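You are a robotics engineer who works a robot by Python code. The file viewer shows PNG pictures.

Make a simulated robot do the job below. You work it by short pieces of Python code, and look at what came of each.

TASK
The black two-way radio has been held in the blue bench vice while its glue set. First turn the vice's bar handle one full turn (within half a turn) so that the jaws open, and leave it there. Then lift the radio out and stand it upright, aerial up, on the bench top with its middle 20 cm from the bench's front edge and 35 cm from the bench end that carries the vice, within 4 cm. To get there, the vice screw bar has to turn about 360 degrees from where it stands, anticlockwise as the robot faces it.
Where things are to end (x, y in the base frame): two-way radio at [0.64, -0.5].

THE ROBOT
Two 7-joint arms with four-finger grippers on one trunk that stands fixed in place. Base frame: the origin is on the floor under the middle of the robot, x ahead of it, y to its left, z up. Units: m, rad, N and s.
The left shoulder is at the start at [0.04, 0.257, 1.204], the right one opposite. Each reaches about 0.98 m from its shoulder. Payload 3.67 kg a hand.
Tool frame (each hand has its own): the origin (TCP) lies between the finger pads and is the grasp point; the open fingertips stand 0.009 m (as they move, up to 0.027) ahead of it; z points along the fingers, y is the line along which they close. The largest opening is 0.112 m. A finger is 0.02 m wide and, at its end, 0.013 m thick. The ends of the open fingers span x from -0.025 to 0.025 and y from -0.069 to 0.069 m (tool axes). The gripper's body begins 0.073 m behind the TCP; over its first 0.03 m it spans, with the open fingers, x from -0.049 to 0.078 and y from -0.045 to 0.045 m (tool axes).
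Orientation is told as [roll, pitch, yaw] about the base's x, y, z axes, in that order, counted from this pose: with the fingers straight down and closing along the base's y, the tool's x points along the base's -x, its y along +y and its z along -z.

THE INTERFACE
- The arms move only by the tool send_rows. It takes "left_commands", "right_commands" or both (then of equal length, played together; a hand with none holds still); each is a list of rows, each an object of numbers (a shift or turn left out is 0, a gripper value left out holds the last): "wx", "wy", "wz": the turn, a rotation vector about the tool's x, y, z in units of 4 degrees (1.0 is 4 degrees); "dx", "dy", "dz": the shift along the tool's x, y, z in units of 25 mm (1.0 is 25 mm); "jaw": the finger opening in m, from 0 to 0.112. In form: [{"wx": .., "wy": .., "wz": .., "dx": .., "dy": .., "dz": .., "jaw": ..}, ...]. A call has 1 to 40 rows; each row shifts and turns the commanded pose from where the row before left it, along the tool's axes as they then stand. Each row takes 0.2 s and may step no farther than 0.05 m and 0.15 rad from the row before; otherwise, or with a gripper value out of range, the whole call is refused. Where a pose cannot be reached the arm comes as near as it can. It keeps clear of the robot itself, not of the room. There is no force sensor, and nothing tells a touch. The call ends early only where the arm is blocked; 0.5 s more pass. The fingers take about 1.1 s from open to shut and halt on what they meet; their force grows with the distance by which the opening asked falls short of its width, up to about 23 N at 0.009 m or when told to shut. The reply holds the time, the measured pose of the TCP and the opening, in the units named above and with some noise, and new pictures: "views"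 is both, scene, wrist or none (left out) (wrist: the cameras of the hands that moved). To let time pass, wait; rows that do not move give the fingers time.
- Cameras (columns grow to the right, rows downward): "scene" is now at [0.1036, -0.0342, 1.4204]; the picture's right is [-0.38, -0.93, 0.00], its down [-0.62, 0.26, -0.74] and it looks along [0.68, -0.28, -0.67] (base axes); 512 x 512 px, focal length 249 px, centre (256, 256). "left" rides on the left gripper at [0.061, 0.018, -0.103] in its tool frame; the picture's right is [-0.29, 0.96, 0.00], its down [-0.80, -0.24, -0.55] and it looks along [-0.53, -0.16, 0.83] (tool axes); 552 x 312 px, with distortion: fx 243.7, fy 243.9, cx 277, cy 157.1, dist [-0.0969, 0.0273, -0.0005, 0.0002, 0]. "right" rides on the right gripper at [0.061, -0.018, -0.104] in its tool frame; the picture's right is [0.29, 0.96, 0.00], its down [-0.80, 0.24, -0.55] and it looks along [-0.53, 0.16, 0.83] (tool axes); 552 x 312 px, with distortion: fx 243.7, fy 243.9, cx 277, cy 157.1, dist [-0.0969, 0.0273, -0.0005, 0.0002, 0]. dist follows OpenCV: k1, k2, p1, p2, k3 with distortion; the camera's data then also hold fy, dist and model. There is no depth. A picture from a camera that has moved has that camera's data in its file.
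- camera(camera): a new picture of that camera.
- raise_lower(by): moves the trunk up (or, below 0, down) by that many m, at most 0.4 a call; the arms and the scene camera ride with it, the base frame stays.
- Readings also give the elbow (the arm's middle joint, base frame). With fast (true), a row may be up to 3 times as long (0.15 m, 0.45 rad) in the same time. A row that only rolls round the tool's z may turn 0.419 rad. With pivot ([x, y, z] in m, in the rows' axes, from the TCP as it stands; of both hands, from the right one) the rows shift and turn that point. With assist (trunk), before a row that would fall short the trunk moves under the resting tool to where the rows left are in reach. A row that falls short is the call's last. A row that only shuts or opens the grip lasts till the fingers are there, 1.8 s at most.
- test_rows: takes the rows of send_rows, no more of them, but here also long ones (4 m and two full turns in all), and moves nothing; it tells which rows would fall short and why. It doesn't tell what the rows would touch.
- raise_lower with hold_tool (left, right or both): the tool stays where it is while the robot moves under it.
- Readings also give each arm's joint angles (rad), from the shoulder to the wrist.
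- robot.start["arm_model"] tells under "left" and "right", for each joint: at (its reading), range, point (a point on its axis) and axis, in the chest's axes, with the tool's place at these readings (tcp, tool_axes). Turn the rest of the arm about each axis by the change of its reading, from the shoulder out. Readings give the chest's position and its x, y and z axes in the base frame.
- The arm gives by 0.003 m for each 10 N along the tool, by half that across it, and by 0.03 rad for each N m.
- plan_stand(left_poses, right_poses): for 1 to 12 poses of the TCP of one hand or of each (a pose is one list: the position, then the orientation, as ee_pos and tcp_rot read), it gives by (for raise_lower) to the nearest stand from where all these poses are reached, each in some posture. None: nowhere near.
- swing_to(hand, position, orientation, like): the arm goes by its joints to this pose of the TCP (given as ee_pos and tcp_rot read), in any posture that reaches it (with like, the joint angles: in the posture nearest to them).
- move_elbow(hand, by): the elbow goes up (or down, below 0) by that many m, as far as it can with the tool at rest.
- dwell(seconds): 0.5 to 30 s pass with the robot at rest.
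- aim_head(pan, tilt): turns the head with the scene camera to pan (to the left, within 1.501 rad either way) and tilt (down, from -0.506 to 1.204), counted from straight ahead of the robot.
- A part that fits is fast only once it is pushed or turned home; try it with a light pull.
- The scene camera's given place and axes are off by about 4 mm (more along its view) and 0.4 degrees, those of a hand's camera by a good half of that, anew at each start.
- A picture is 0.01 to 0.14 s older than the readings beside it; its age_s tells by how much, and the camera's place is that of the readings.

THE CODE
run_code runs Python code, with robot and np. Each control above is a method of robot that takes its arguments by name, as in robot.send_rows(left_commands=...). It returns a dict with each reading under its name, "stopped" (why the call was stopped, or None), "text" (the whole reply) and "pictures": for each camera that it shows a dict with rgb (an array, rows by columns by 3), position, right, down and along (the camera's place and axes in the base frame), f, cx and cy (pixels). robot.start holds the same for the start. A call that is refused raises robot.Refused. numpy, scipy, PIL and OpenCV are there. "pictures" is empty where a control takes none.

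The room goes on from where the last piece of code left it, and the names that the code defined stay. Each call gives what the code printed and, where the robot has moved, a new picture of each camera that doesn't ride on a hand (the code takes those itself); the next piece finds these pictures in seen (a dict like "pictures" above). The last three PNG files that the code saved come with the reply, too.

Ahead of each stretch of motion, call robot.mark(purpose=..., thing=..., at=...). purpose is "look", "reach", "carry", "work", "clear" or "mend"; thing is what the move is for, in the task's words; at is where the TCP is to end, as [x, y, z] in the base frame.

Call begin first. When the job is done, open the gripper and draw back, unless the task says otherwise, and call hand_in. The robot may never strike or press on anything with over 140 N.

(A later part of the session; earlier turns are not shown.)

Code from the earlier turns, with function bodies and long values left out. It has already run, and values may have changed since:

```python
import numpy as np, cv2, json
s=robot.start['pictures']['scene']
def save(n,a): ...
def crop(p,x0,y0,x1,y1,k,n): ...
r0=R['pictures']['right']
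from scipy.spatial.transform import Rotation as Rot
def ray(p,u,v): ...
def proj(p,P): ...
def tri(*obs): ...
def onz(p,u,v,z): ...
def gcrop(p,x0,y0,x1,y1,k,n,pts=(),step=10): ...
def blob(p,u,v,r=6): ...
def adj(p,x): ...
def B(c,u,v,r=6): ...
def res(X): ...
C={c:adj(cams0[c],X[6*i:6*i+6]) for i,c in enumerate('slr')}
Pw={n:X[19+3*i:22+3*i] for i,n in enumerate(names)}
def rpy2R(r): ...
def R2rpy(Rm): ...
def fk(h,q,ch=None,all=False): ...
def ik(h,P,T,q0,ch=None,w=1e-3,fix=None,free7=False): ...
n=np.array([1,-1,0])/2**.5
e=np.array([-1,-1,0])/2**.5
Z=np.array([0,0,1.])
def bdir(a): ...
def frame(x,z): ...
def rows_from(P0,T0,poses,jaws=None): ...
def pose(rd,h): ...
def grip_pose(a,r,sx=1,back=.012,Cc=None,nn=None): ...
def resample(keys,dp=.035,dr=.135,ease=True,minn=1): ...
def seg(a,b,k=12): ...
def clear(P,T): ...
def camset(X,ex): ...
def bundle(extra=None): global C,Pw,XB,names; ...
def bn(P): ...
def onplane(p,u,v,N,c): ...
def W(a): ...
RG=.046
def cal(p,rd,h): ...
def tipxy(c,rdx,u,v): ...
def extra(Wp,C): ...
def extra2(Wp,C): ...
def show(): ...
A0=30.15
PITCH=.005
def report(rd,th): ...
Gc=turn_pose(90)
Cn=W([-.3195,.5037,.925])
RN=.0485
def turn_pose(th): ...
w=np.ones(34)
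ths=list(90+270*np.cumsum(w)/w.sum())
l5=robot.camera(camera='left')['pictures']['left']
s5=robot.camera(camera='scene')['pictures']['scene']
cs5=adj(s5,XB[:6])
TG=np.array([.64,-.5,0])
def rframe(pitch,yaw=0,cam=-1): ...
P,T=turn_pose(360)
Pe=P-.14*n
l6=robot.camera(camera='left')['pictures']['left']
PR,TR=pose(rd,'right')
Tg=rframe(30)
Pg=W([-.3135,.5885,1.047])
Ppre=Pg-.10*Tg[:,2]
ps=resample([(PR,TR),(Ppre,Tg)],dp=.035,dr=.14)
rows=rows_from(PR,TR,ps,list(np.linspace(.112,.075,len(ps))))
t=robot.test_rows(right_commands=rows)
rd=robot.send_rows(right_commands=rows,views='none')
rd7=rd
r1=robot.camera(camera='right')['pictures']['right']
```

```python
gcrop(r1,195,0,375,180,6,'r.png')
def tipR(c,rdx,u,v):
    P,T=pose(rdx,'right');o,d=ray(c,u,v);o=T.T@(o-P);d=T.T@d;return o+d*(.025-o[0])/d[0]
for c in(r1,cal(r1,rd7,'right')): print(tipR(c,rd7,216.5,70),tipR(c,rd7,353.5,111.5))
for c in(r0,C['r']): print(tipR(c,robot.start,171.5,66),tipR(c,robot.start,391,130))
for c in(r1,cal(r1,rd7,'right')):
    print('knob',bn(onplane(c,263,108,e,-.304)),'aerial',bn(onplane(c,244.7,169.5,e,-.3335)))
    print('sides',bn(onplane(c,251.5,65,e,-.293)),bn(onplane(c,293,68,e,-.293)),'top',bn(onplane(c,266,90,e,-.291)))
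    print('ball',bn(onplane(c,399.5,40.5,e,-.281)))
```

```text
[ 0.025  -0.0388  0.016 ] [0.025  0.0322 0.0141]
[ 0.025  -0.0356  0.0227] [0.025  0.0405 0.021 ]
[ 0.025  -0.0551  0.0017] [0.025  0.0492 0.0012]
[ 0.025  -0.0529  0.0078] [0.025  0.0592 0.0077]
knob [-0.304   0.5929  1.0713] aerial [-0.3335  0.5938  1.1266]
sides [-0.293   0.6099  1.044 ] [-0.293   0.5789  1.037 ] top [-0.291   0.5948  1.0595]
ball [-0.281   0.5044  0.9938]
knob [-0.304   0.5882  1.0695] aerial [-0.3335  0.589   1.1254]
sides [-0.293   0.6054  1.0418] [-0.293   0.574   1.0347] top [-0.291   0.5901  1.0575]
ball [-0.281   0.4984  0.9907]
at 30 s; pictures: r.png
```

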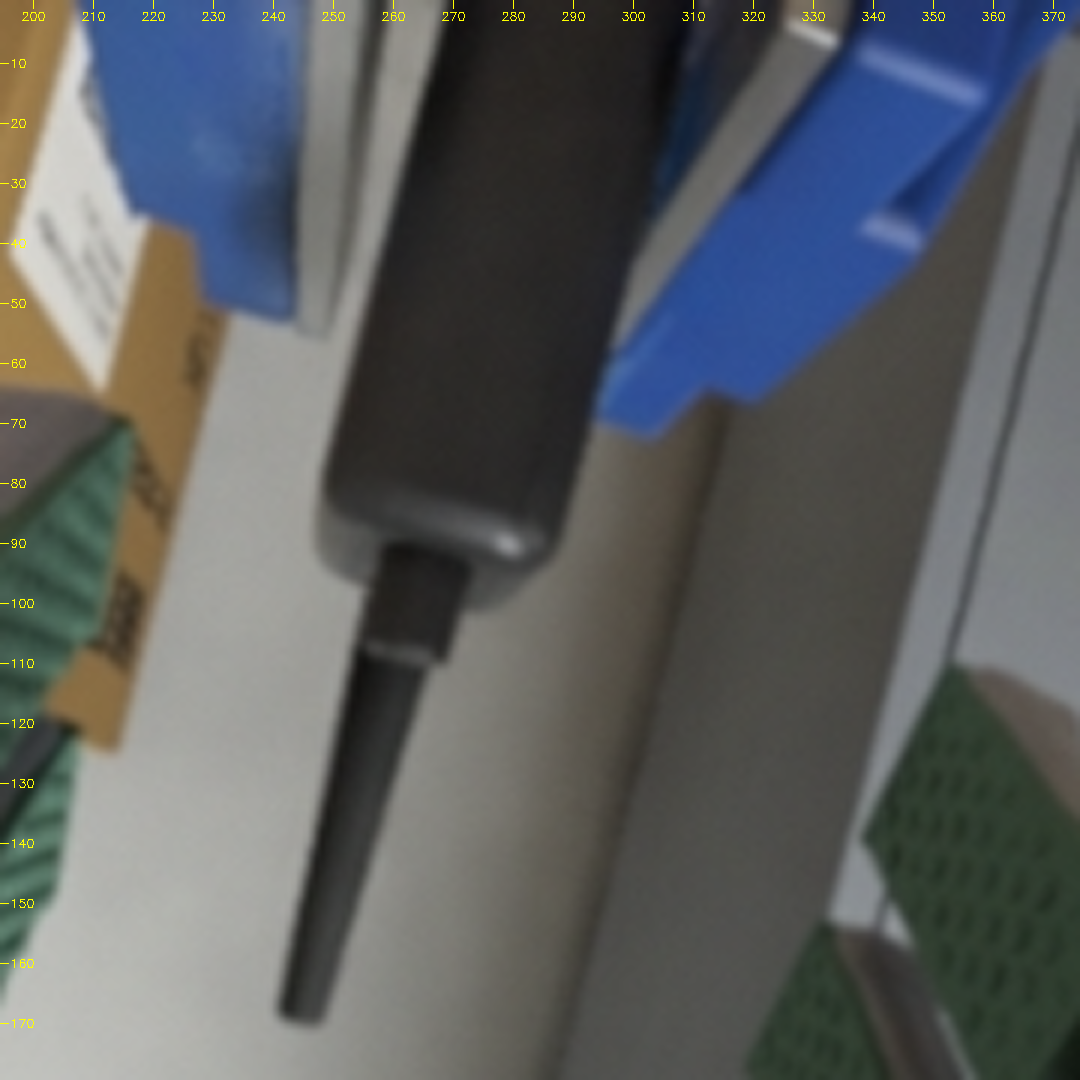

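```python
cr1=cal(r1,rd7,'right')
for c in(r1,cr1): print('plate near',bn(onplane(c,329,5,e,-.2465)),'rear plate far',bn(onplane(c,249,55.5,e,-.390)))
P,T=pose(rd,'right')
Pg=W([-.3135,.592,1.0475])
ps=resample([(P,T),(Pg-.04*Tg[:,2],Tg),(Pg,Tg)],dp=.02)
rows=rows_from(P,T,ps,[.06]*len(ps))+[dict(jaw=0.)]
robot.mark(purpose='reach',thing='two-way radio',at=[float(x) for x in Pg])
rd=robot.send_rows(right_commands=rows,views='none');print(rd['text']);rd8=rd
print(bn(pose(rd,'right')[0]),np.degrees(Rot.from_matrix(Tg.T@pose(rd,'right')[1]).as_rotvec()))
r2=robot.camera(camera='right')['pictures']['right']
gcrop(r2,100,0,452,260,3,'r.png',step=20)
l7=robot.camera(camera='left')['pictures']['left']
gcrop(l7,120,0,340,130,5,'l.png',step=20)
s8=robot.camera(camera='scene')['pictures']['scene']
gcrop(s8,190,170,310,290,7,'a.png')
```

```text
plate near [-0.2465  0.5737  1.0096] rear plate far [-0.39    0.6186  1.0058]
plate near [-0.2465  0.5687  1.0065] rear plate far [-0.39    0.6142  1.0035]
t: 32.9
left_ee_pos: [0.45, -0.0327, 0.9646]
left_tcp_rot: [-1.568, 1.047, 0.785]
left_finger_gap: 0.1119
left_joint angles: [-0.262, 0.337, -0.536, 2.295, 0.548, -0.344, 2.239]
left_elbow: [-0.0239, 0.3597, 0.8714]
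right_ee_pos: [0.6411, -0.1963, 1.045]
right_tcp_rot: [0.005, -1.052, 0.784]
right_finger_gap: 0.034
right_joint angles: [-0.876, 2.086, 0.639, 1.969, 2.218, -0.136, -0.482]
right_elbow: [0.2016, -0.5535, 1.3043]
right joints allow a turn about the tool's z of: [4.014, -2.793]
trunk travel left (down, up): [-0.325, 0.189]
chest position: [0.0042, -0.0009, 1.2027]
chest axes: [[1.0, 0.0, -0.0032], [0.0, 1.0, 0.0012], [0.0032, -0.0012, 1.0]]
head pan, tilt: [-0.387, 0.735]
[-0.3145  0.5921  1.045 ] [-0.217  -0.2753  0.0392]
at 33 s; pictures: scene, r.png, l.png, a.png
```

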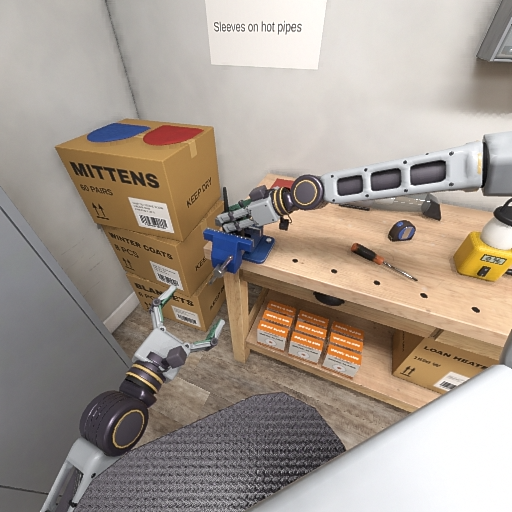

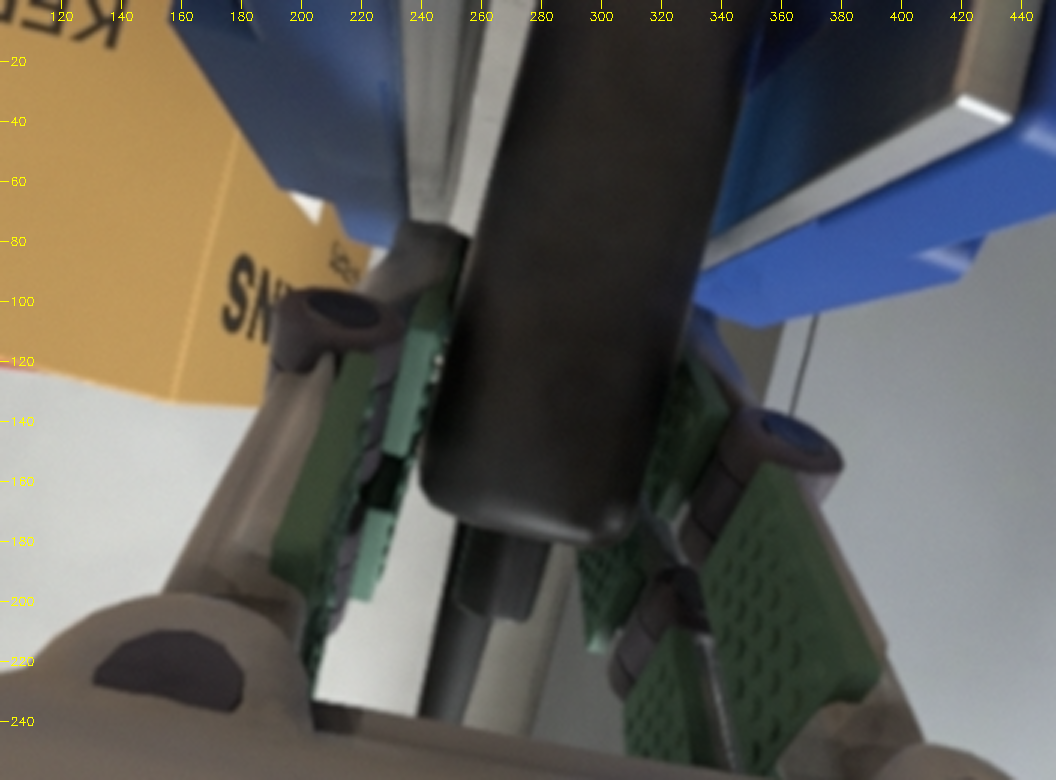

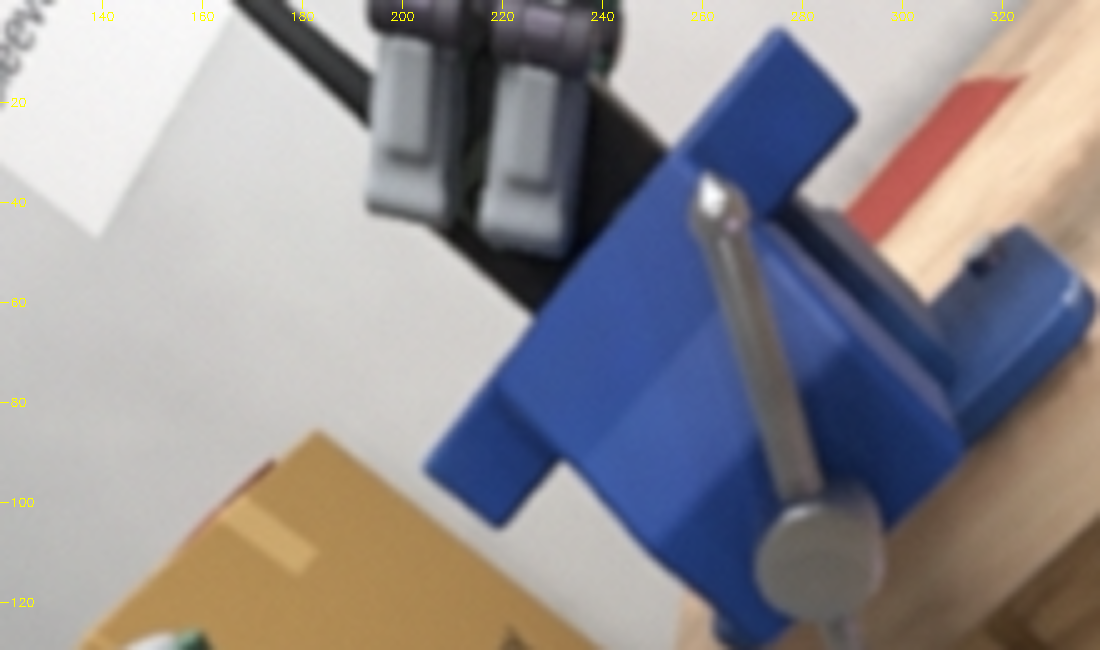

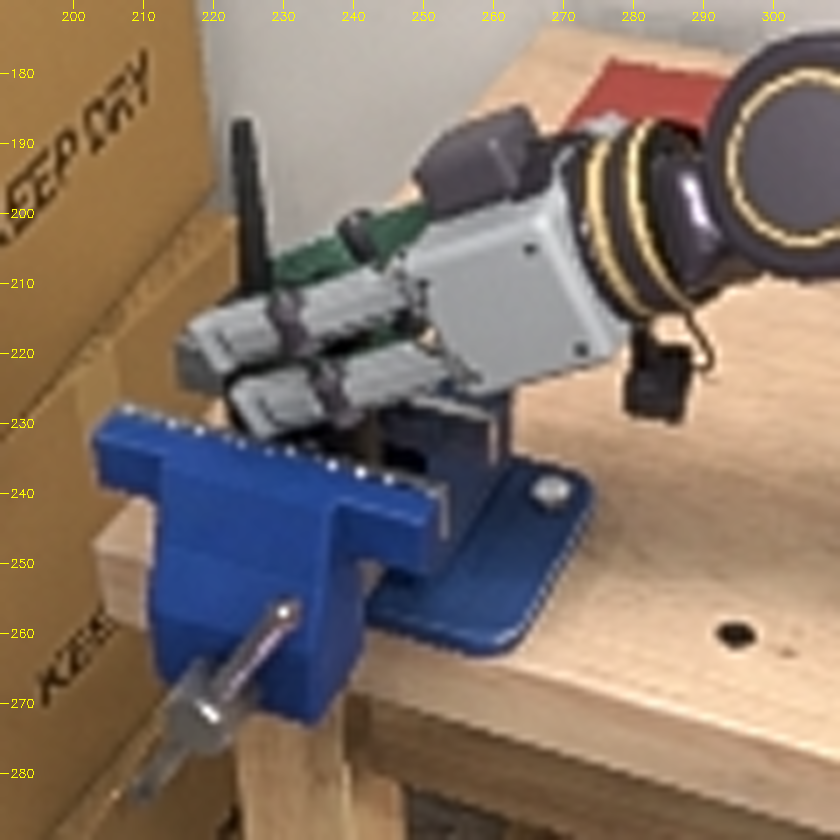

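```python
Pup=Pg+[0,0,.095]
ps=resample([(Pg,Tg),(Pup,Tg)],dp=.016)
rows=rows_from(Pg,Tg,ps,[0.]*len(ps))
print(robot.test_rows(right_commands=rows)['text'])
robot.mark(purpose='carry',thing='two-way radio',at=[.6365,-.5035,.98])
rd=robot.send_rows(right_commands=rows,views='none');print(rd['text']);rd9=rd
print(bn(pose(rd,'right')[0]),np.degrees(Rot.from_matrix(Tg.T@pose(rd,'right')[1]).as_rotvec()))
r3=robot.camera(camera='right')['pictures']['right']
gcrop(r3,100,0,452,260,3,'r.png',step=20)
l8=robot.camera(camera='left')['pictures']['left']
gcrop(l8,130,0,310,110,6,'l.png',step=10)
s9=robot.camera(camera='scene')['pictures']['scene']
gcrop(s9,190,140,300,260,8,'a.png')
```

```text
every row is in reach
t: 34.7
left_ee_pos: [0.4501, -0.0325, 0.9645]
left_tcp_rot: [-1.568, 1.047, 0.785]
left_finger_gap: 0.1119
left_joint angles: [-0.262, 0.339, -0.536, 2.293, 0.548, -0.34, 2.239]
left_elbow: [-0.0186, 0.36, 0.871]
right_ee_pos: [0.6431, -0.1973, 1.1424]
right_tcp_rot: [0.005, -1.051, 0.784]
right_finger_gap: 0.034
right_joint angles: [-0.66, 2.093, 0.627, 1.965, 2.269, -0.298, -0.398]
right_elbow: [0.1791, -0.5525, 1.3392]
right joints allow a turn about the tool's z of: [3.84, -2.793]
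trunk travel left (down, up): [-0.325, 0.189]
chest position: [0.0037, -0.0009, 1.2046]
chest axes: [[1.0, 0.0, -0.0033], [0.0, 1.0, 0.0011], [0.0033, -0.0011, 1.0]]
head pan, tilt: [-0.387, 0.735]
[-0.3152  0.5943  1.1424] [-0.217  -0.218   0.0394]
at 35 s; pictures: scene, r.png, l.png, a.png
```

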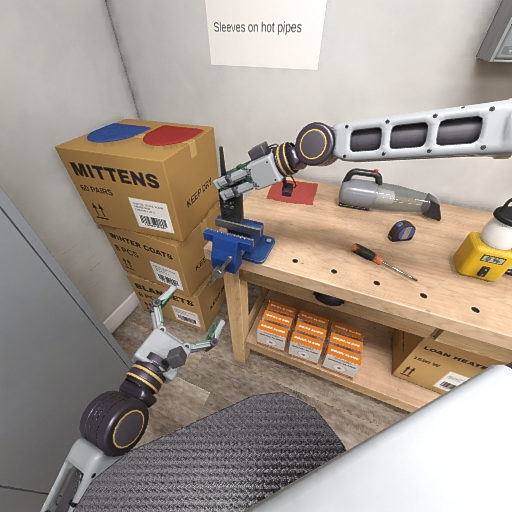

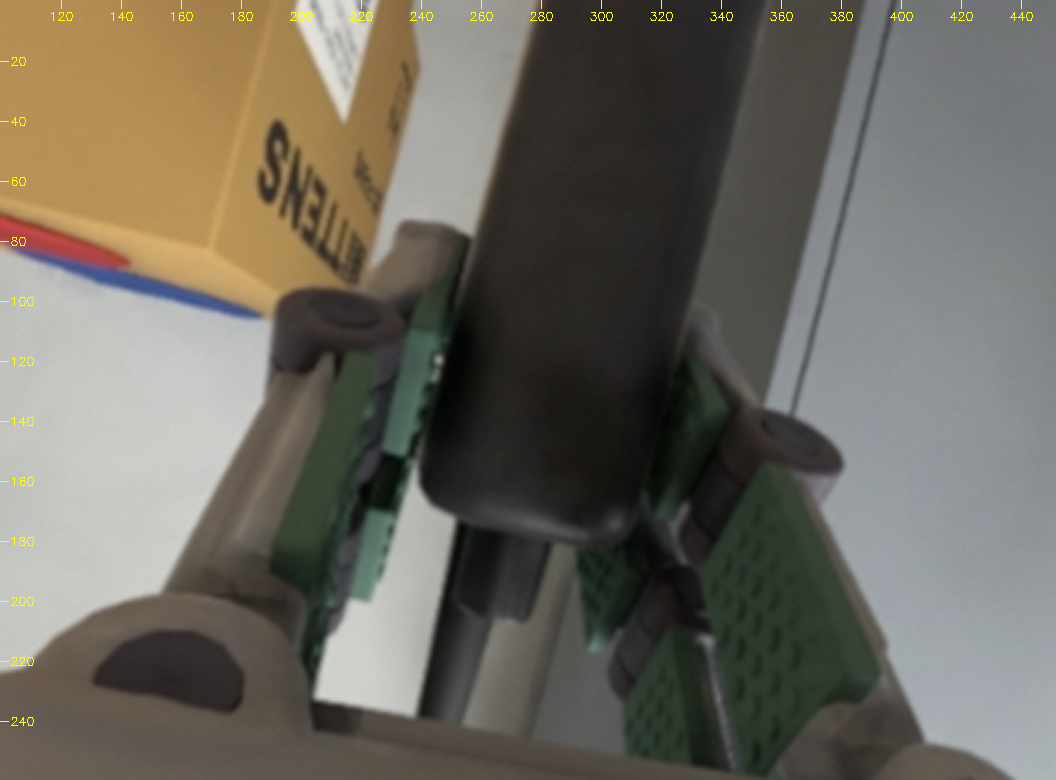

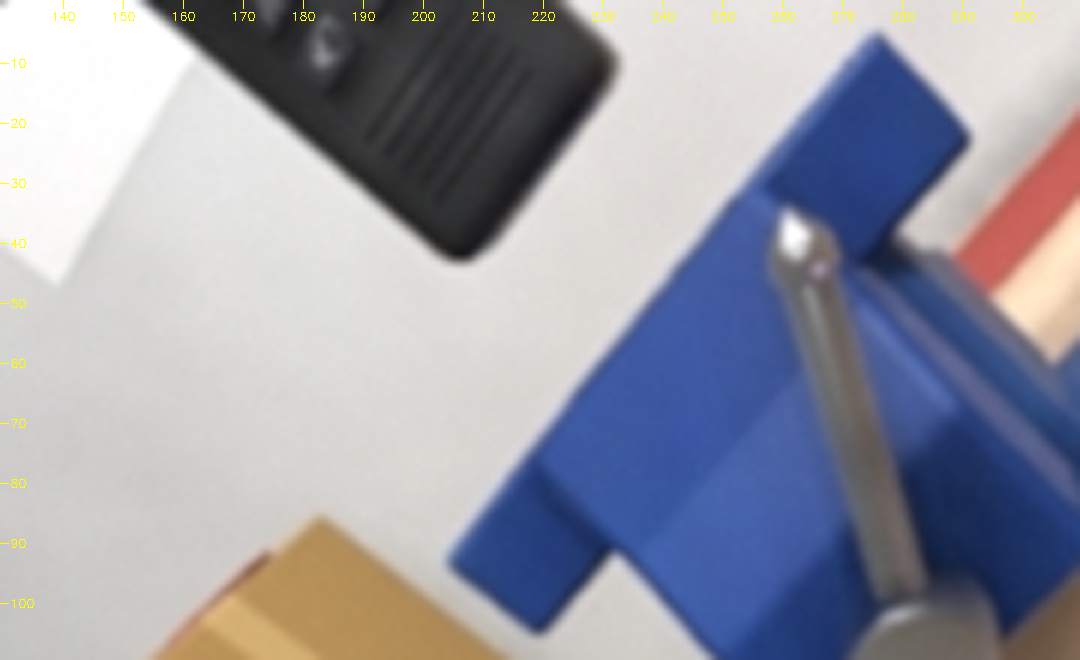

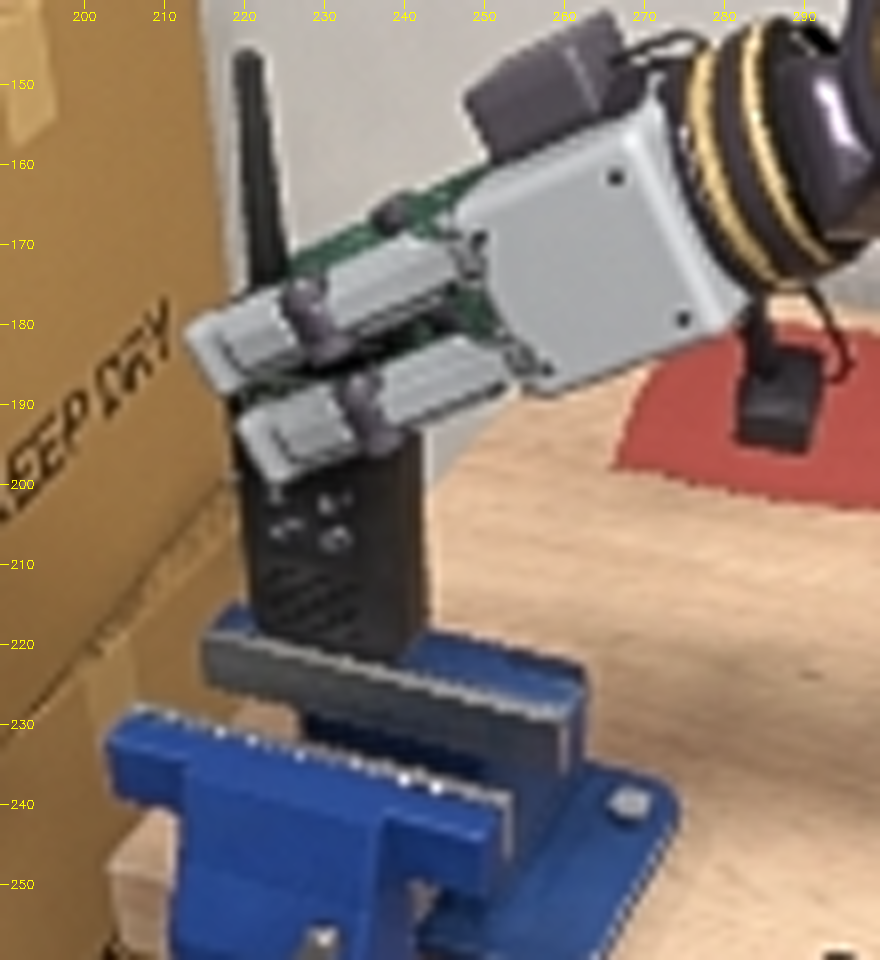

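```python
cl8=cal(l8,rd9,'left');cs9=adj(s9,XB[:6])
for uv in((212,38.5),(221,27),(230,15.3)): print('foot (left cam)',bn(onplane(cl8,*uv,n,.605)))
for uv in((224,219),(230,220.5),(237,222)): print('foot (scene)',bn(onplane(cs9,*uv,n,.581)))
print('left edge',bn(onplane(cl8,160,4.5,n,.582)),bn(onplane(cl8,200,39,n,.582)),'right',bn(onplane(cl8,226,1.5,n,.582)))
print('jaw corner',bn(onplane(cl8,204,93,n,.5484)),'tip',bn(onplane(cs9,220.3,145.7,n,.594)))
print('bench',[bn(onplane(cs9,*blob(s9,*uv)[1:],n,.6665)) for uv in((295,261),(334,271),(376,282))],[bn(Pw[k]) for k in('h1','h2','h3')])
Pl=TG+.004*e+[0,0,.98]
poses=[(Pup+.07*e+.04*n,Tg),(Pl+[0,0,.05],Tg),(Pl,Tg),(Pl-.08*Tg[:,2]+[0,0,.02],Tg)]
print(robot.test_rows(right_commands=rows_from(Pup,Tg,poses))['text'])
```

```text
foot (left cam) [-0.3391  0.605   1.0411]
foot (left cam) [-0.3187  0.605   1.0406]
foot (left cam) [-0.2989  0.605   1.0404]
foot (scene) [-0.338   0.581   1.0379]
foot (scene) [-0.3203  0.581   1.0377]
foot (scene) [-0.2999  0.581   1.0384]
left edge [-0.3441  0.582   1.1117] [-0.3443  0.582   1.0506] right [-0.2867  0.582   1.0515]
jaw corner [-0.3868  0.5484  1.0047] tip [-0.3366  0.594   1.2215]
bench [array([-0.1509,  0.6665,  0.8786]), array([-0.0315,  0.6665,  0.8788]), array([0.0886, 0.6665, 0.8788])] [array([-0.1506,  0.6644,  0.8807]), array([-0.0316,  0.6647,  0.8803]), array([0.088 , 0.6645, 0.8807])]
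every row is in reach
at 35 s; pictures: scene
```

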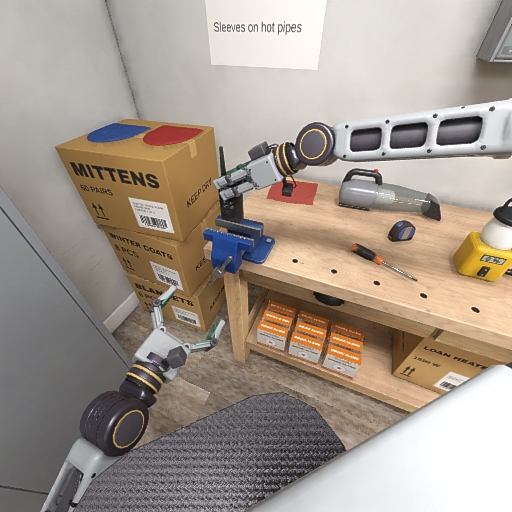

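```python
P,T=pose(rd,'right')
Pl=TG+[0,0,.9815]
a=P;d=Pl+[0,0,.018]
b=a+(d-a)*.75;b[2]=a[2];c=d.copy();c[2]=1.12
keys=[((1-u)**3*a+3*u*(1-u)**2*b+3*u*u*(1-u)*c+u**3*d,T) for u in np.linspace(0,1,30)]
ps=resample(keys,dp=.03)
for p_,_ in ps: print(bn(p_)-[0,0,.1035])
rows=rows_from(P,T,ps,[0.]*len(ps))
t=robot.test_rows(right_commands=rows);assert 'every row' in t['text']
robot.mark(purpose='carry',thing='two-way radio',at=[float(x) for x in Pl])
rd=robot.send_rows(right_commands=rows,views='none');print(rd['text']);rd10=rd
print(pose(rd,'right')[0],d,np.degrees(Rot.from_matrix(pose(rd8,'right')[1].T@pose(rd,'right')[1]).as_rotvec()))
r4=robot.camera(camera='right')['pictures']['right']
gcrop(r4,0,0,552,312,2,'r.png',step=40)
s10=robot.camera(camera='scene')['pictures']['scene']
gcrop(s10,270,160,420,290,7,'a.png')
```

```text
[-0.3047  0.6046  1.0388]
[-0.2837  0.6252  1.0386]
[-0.2626  0.6458  1.0378]
[-0.2416  0.6664  1.0366]
[-0.2206  0.687   1.0345]
[-0.1997  0.7074  1.0313]
[-0.1789  0.7278  1.0264]
[-0.1586  0.7477  1.0191]
[-0.1392  0.7667  1.0077]
[-0.1221  0.7835  0.9908]
[-0.1093  0.796   0.9675]
[-0.1021  0.803   0.9399]
[-0.0993  0.8058  0.9107]
[-0.099   0.8061  0.896 ]
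t: 38.6
left_ee_pos: [0.4504, -0.0327, 0.9641]
left_tcp_rot: [-1.568, 1.047, 0.785]
left_finger_gap: 0.1119
left_joint angles: [-0.262, 0.342, -0.534, 2.292, 0.552, -0.339, 2.239]
left_elbow: [-0.0201, 0.3582, 0.871]
right_ee_pos: [0.6394, -0.5011, 0.9996]
right_tcp_rot: [0.005, -1.051, 0.784]
right_finger_gap: 0.034
right_joint angles: [-0.993, 1.73, 0.691, 1.464, 2.815, -0.757, -1.454]
right_elbow: [0.1198, -0.6015, 1.2258]
right joints allow a turn about the tool's z of: [4.363, -1.571]
trunk travel left (down, up): [-0.325, 0.189]
chest position: [0.0029, -0.002, 1.2045]
chest axes: [[1.0, 0.0, -0.0032], [0.0, 1.0, 0.0021], [0.0032, -0.0021, 1.0]]
head pan, tilt: [-0.387, 0.735]
[ 0.6394 -0.5011  0.9996] [ 0.64   -0.5     0.9995] [0.     0.0573 0.0003]
at 39 s; pictures: scene, r.png, a.png
```

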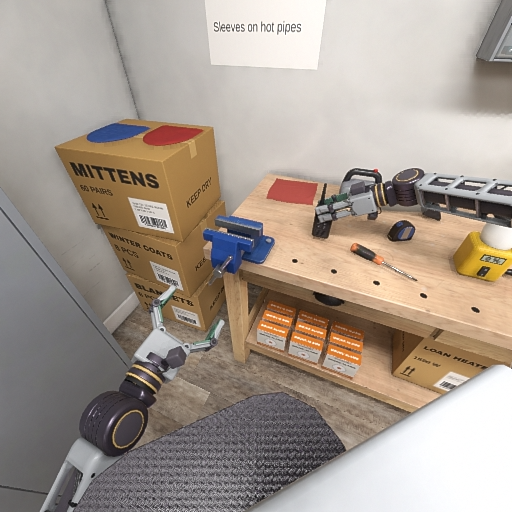

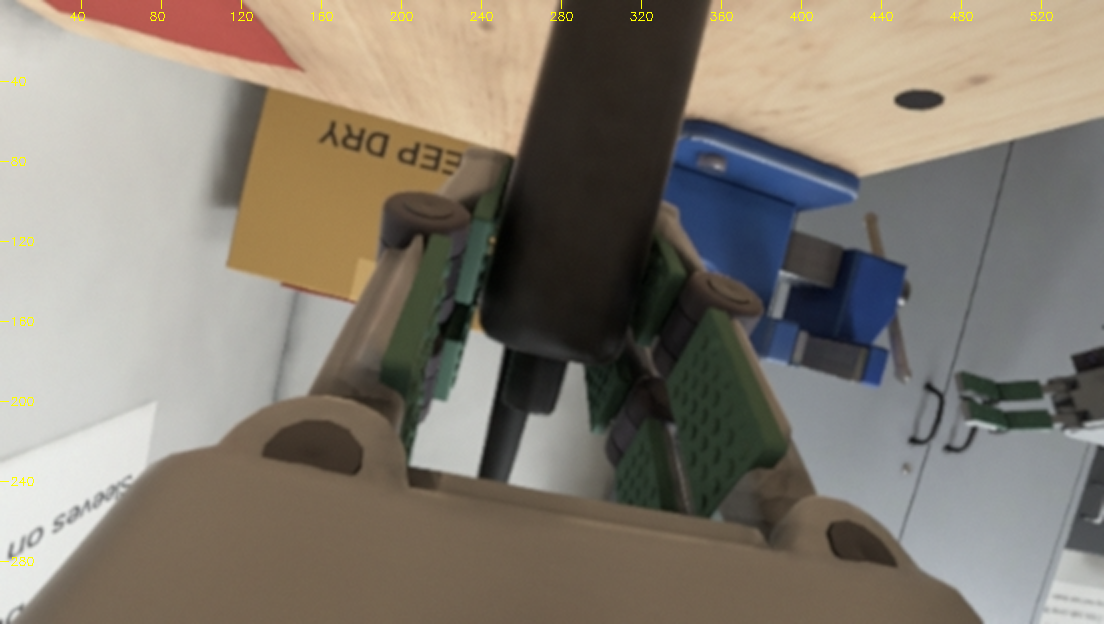

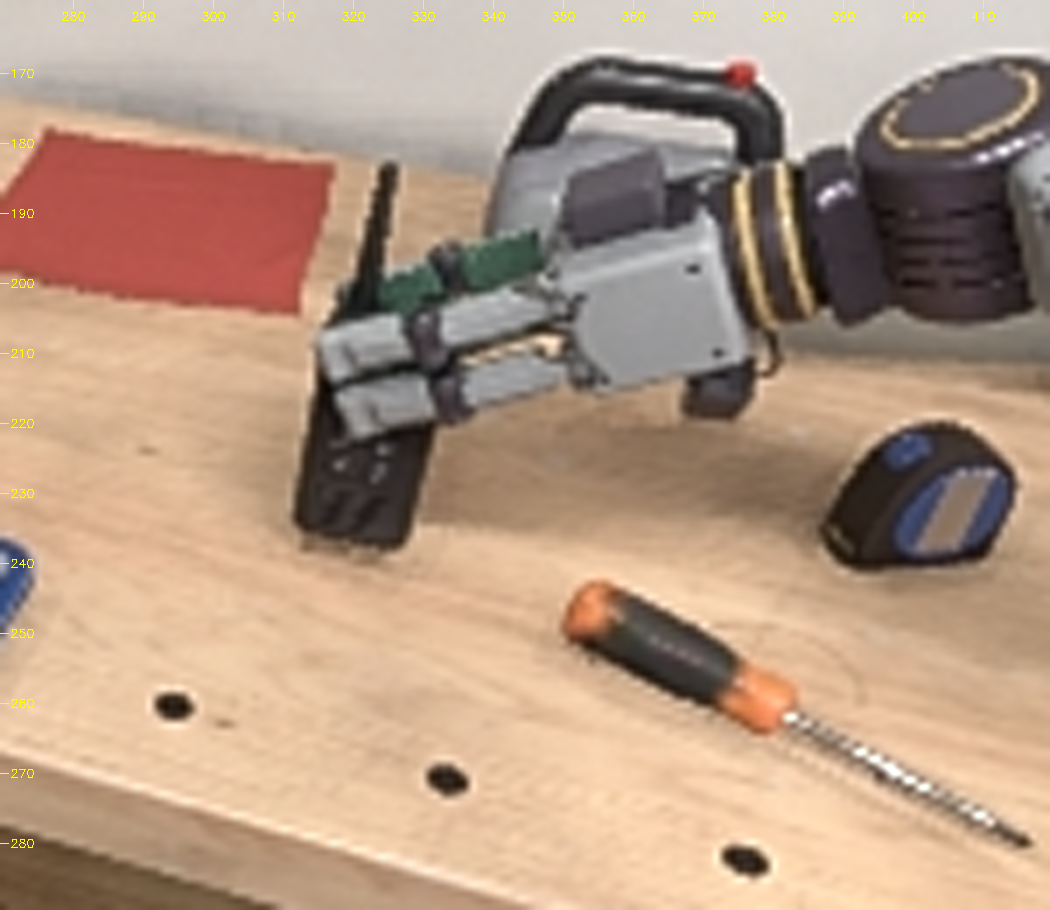

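```python
cs10=adj(s10,XB[:6])
for c in(r4,cal(r4,rd10,'right')): print(tri((c,458.7,49.5),blob(cs10,295,261)))
print([bn(onplane(cs10,*uv,n,.793)) for uv in((314,235.5),(325,238))])
P,T=pose(rd,'right')
zs=[.9935,.988,.9845,.982,.9805]
ps=[(np.array([.64,-.5,z]),T) for z in zs]
rows=rows_from(P,T,ps,[0.]*len(ps))
t=robot.test_rows(right_commands=rows);assert 'every row' in t['text']
rd=robot.send_rows(right_commands=rows,views='none');print(rd['text']);rd11=rd
print(pose(rd,'right')[0],np.degrees(Rot.from_matrix(T.T@pose(rd,'right')[1]).as_rotvec()))
r5=robot.camera(camera='right')['pictures']['right']
gcrop(r5,100,0,452,260,3,'r.png',step=20)
s11=robot.camera(camera='scene')['pictures']['scene']
gcrop(s11,270,160,420,290,7,'a.png')
```

```text
(array([ 0.5799, -0.3641,  0.8793]), [array([ 2.5, -1.5]), array([-0.3, -0.5])])
(array([ 0.5766, -0.3636,  0.8797]), [array([-0.4,  0.2]), array([0.1, 0.1])])
[array([-0.1203,  0.793 ,  0.8944]), array([-0.0834,  0.793 ,  0.8948])]
t: 39.8
left_ee_pos: [0.45, -0.0326, 0.9643]
left_tcp_rot: [-1.568, 1.043, 0.786]
left_finger_gap: 0.1119
left_joint angles: [-0.262, 0.342, -0.534, 2.293, 0.552, -0.339, 2.239]
left_elbow: [-0.0201, 0.3582, 0.871]
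right_ee_pos: [0.6396, -0.5001, 0.9833]
right_tcp_rot: [-0.001, -1.053, 0.787]
right_finger_gap: 0.034
right_joint angles: [-1.054, 1.742, 0.71, 1.45, 2.868, -0.742, -1.513]
right_elbow: [0.1199, -0.5982, 1.2244]
right joints allow a turn about the tool's z of: [4.363, -1.396]
trunk travel left (down, up): [-0.325, 0.189]
chest position: [0.0024, -0.0017, 1.2046]
chest axes: [[1.0, 0.0, -0.0028], [0.0, 1.0, 0.0019], [0.0028, -0.0019, 1.0]]
head pan, tilt: [-0.387, 0.735]
[ 0.6396 -0.5001  0.9833] [ 0.1945 -0.1144 -0.0855]
at 40 s; pictures: scene, r.png, a.png
```

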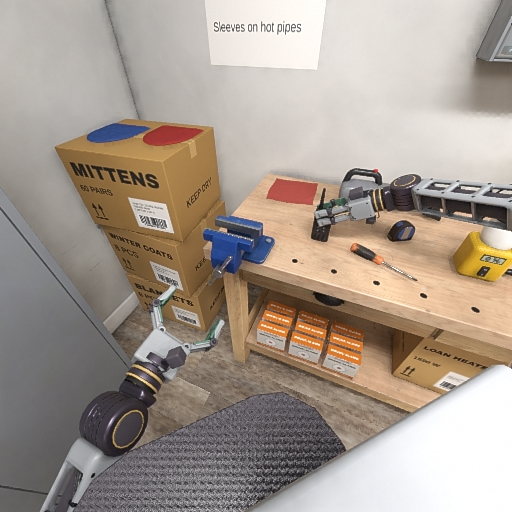

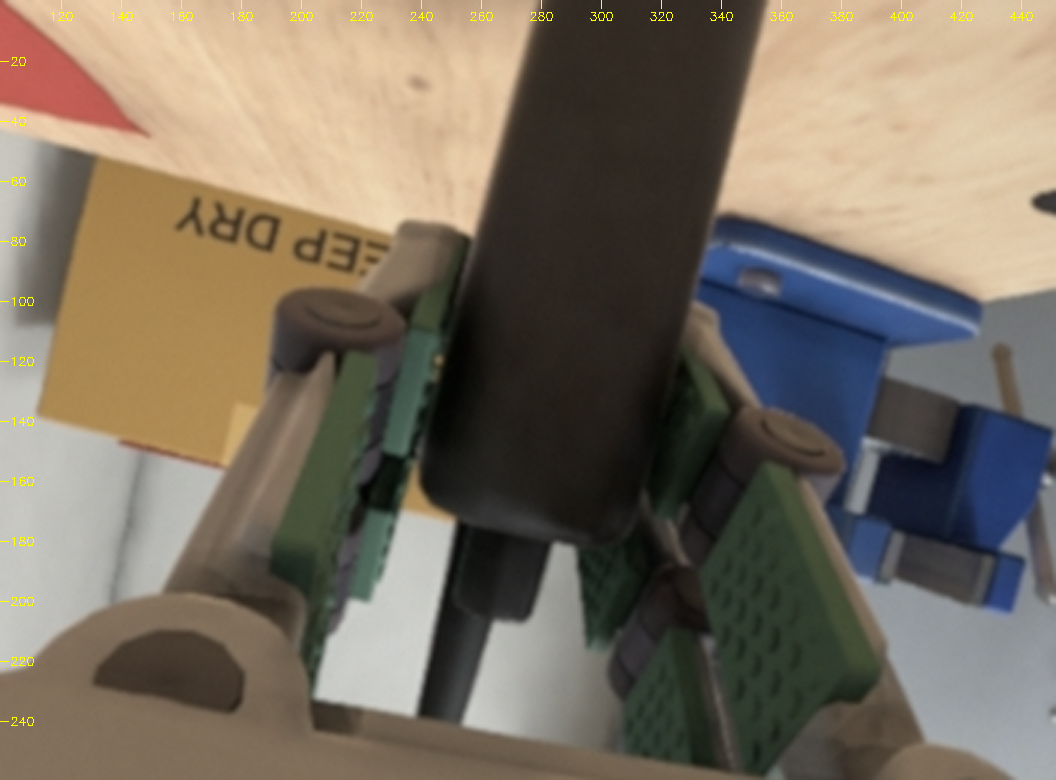

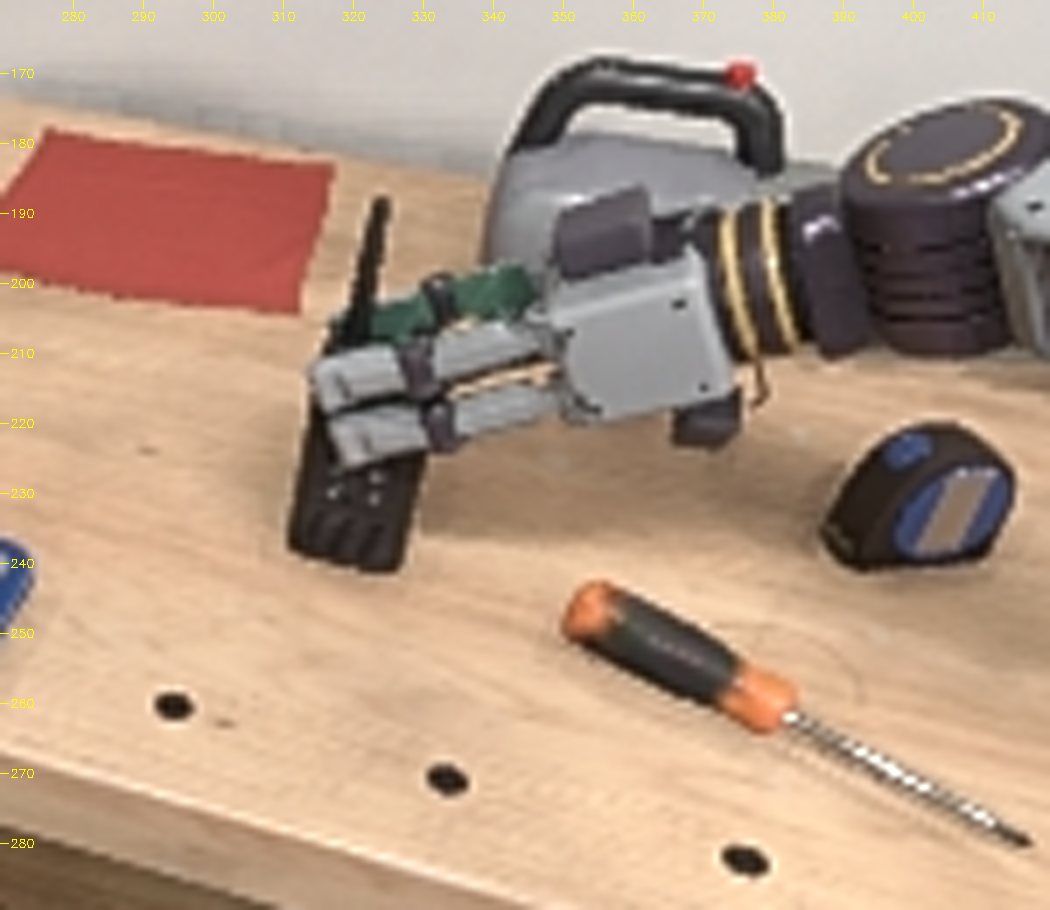

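```python
P,T=ps[-1]
a=P;b=P-.07*T[:,2];c=P-.10*T[:,2]+[0,0,.03];d=P-.11*T[:,2]+[0,0,.09]-.05*n
keys=[((1-u)**3*a+3*u*(1-u)**2*b+3*u*u*(1-u)*c+u**3*d,T) for u in np.linspace(0,1,30)]
ps2=resample(keys,dp=.03)
rows=[dict(jaw=.075)]+rows_from(P,T,ps2,[.112]*len(ps2))
t=robot.test_rows(right_commands=rows);print(t['text']);assert 'every row' in t['text']
robot.mark(purpose='clear',thing='two-way radio',at=[float(x) for x in d])
rd=robot.send_rows(right_commands=rows,views='none');print(rd['text']);rd12=rd
r6=robot.camera(camera='right')['pictures']['right']
gcrop(r6,0,0,552,312,2,'r.png',step=40)
s12=robot.camera(camera='scene')['pictures']['scene']
gcrop(s12,190,160,420,290,5,'a.png')
l9=robot.camera(camera='left')['pictures']['left']
gcrop(l9,120,0,420,220,3,'l.png',step=20)
```

```text
every row is in reach
t: 42.3
left_ee_pos: [0.4504, -0.0328, 0.9641]
left_tcp_rot: [-1.568, 1.046, 0.786]
left_finger_gap: 0.1119
left_joint angles: [-0.258, 0.342, -0.536, 2.292, 0.55, -0.34, 2.244]
left_elbow: [-0.0183, 0.3579, 0.8723]
right_ee_pos: [0.5356, -0.5323, 1.1259]
right_tcp_rot: [-0.002, -1.045, 0.788]
right_finger_gap: 0.112
right_joint angles: [-0.745, 1.323, 0.986, 1.705, 2.229, -1.129, -0.955]
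right_elbow: [0.0116, -0.6042, 1.1479]
right joints allow a turn about the tool's z of: [4.014, -2.094]
trunk travel left (down, up): [-0.325, 0.189]
chest position: [0.003, -0.0018, 1.203]
chest axes: [[1.0, 0.0, -0.0024], [0.0, 1.0, 0.002], [0.0024, -0.002, 1.0]]
head pan, tilt: [-0.387, 0.735]
at 42 s; pictures: scene, r.png, a.png, l.png
```

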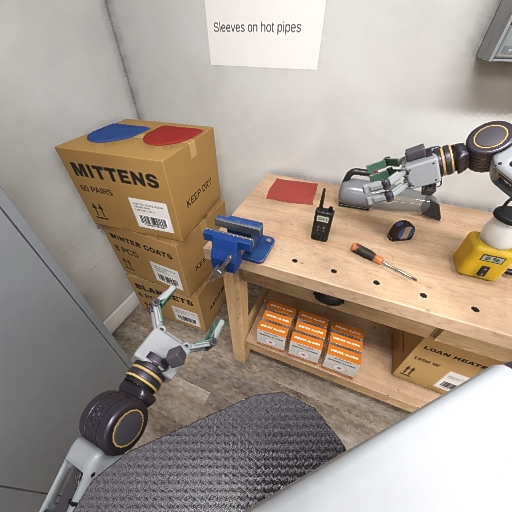

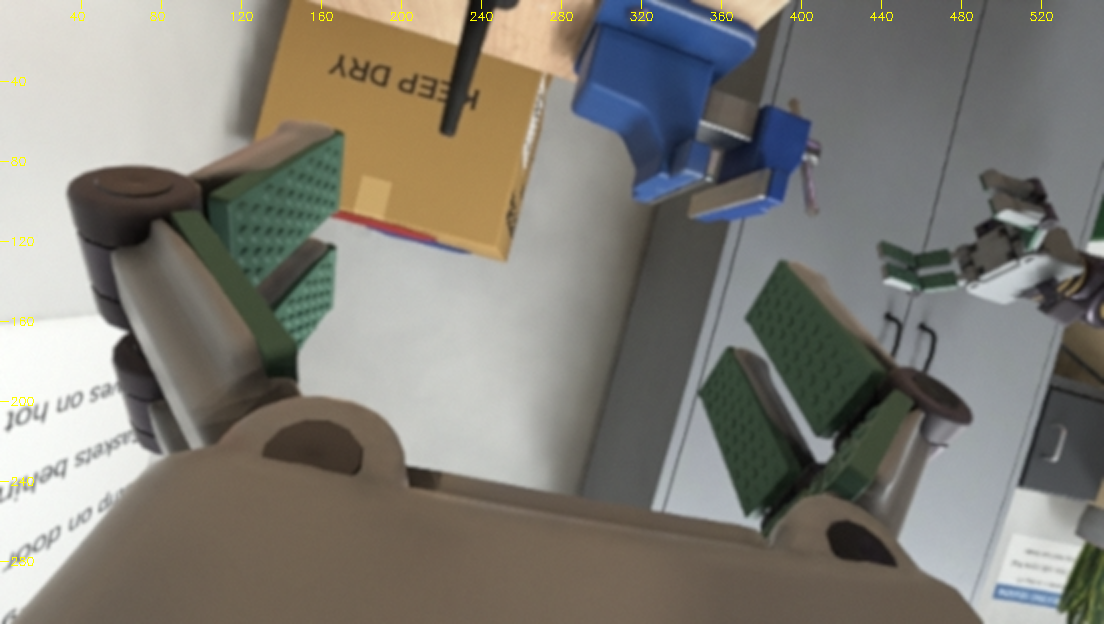

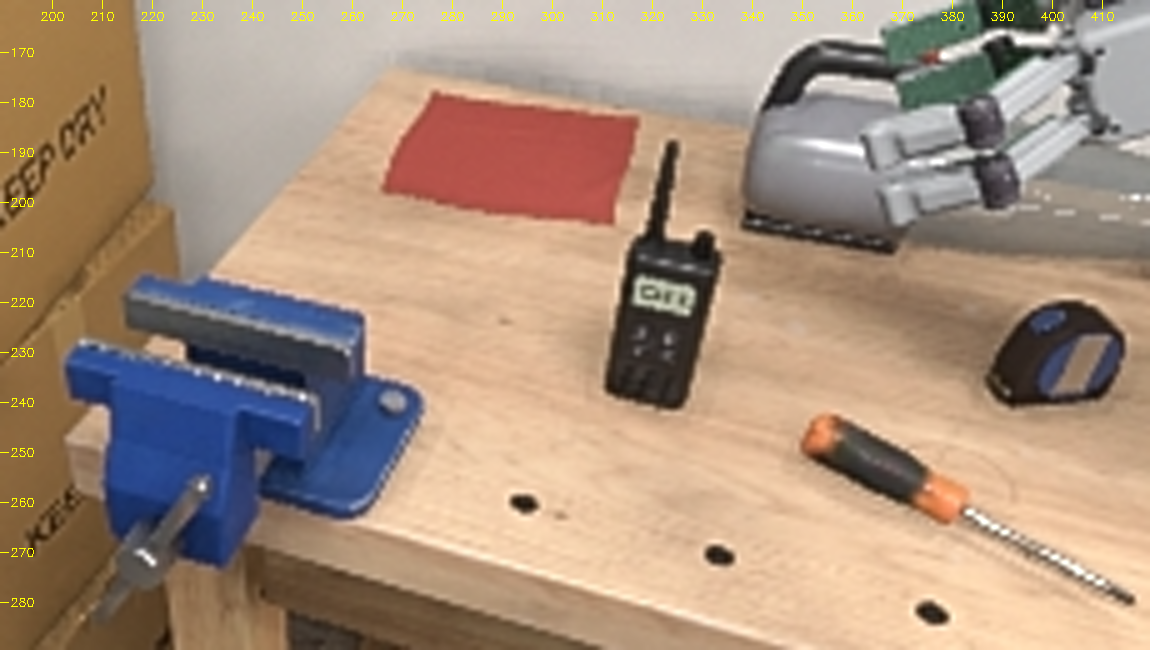

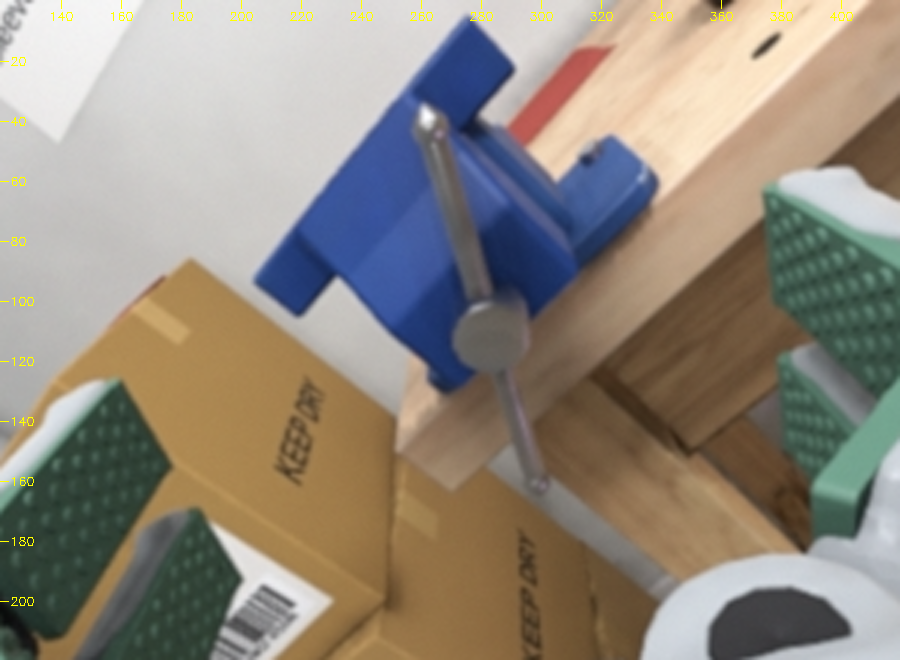

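```python
cs=adj(s12,XB[:6])
f=onz(cs,318.3,240,.88);ctr=f+.0145*n
cor=onz(cs,202.7,247,.88)
print('middle',ctr,'from front',(ctr-cor)@n,'from end',(ctr-cor)@e)
print('aerial tip',bn(tri((cs,324,188),(cal(r6,rd12,'right'),223.7,66.5))[0]),'foot',bn(ctr))
save('a.png',cv2.resize(np.hstack([s['rgb'][140:330,180:512],s12['rgb'][140:330,180:512]]),None,fx=2,fy=2,interpolation=cv2.INTER_CUBIC))
```

```text
middle [ 0.643  -0.4977  0.88  ] from front 0.1952493377023523 from end 0.3434264915489221
aerial tip [-0.1195  0.8021  1.063 ] foot [-0.1027  0.8066  0.88  ]
at 42 s; pictures: a.png
```

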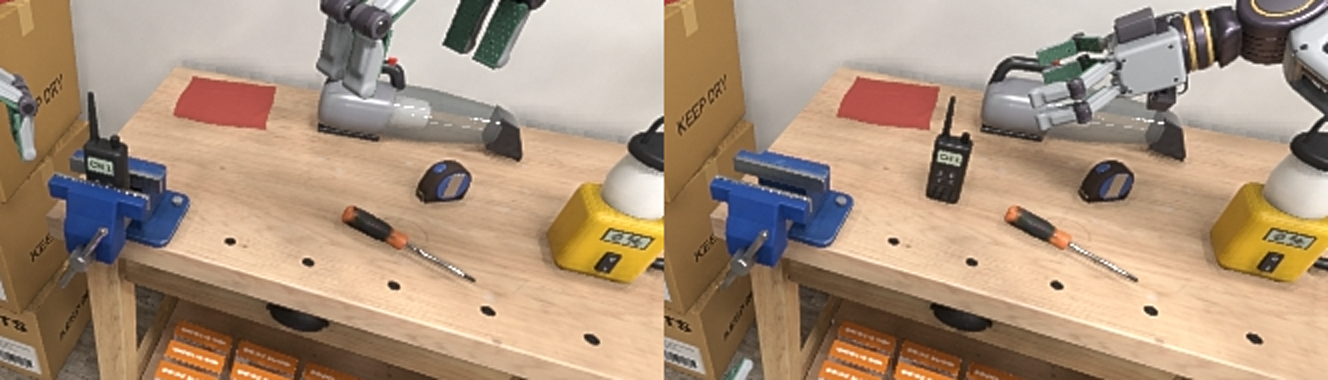

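Request:
hand_in()

```text
Handed in.
```

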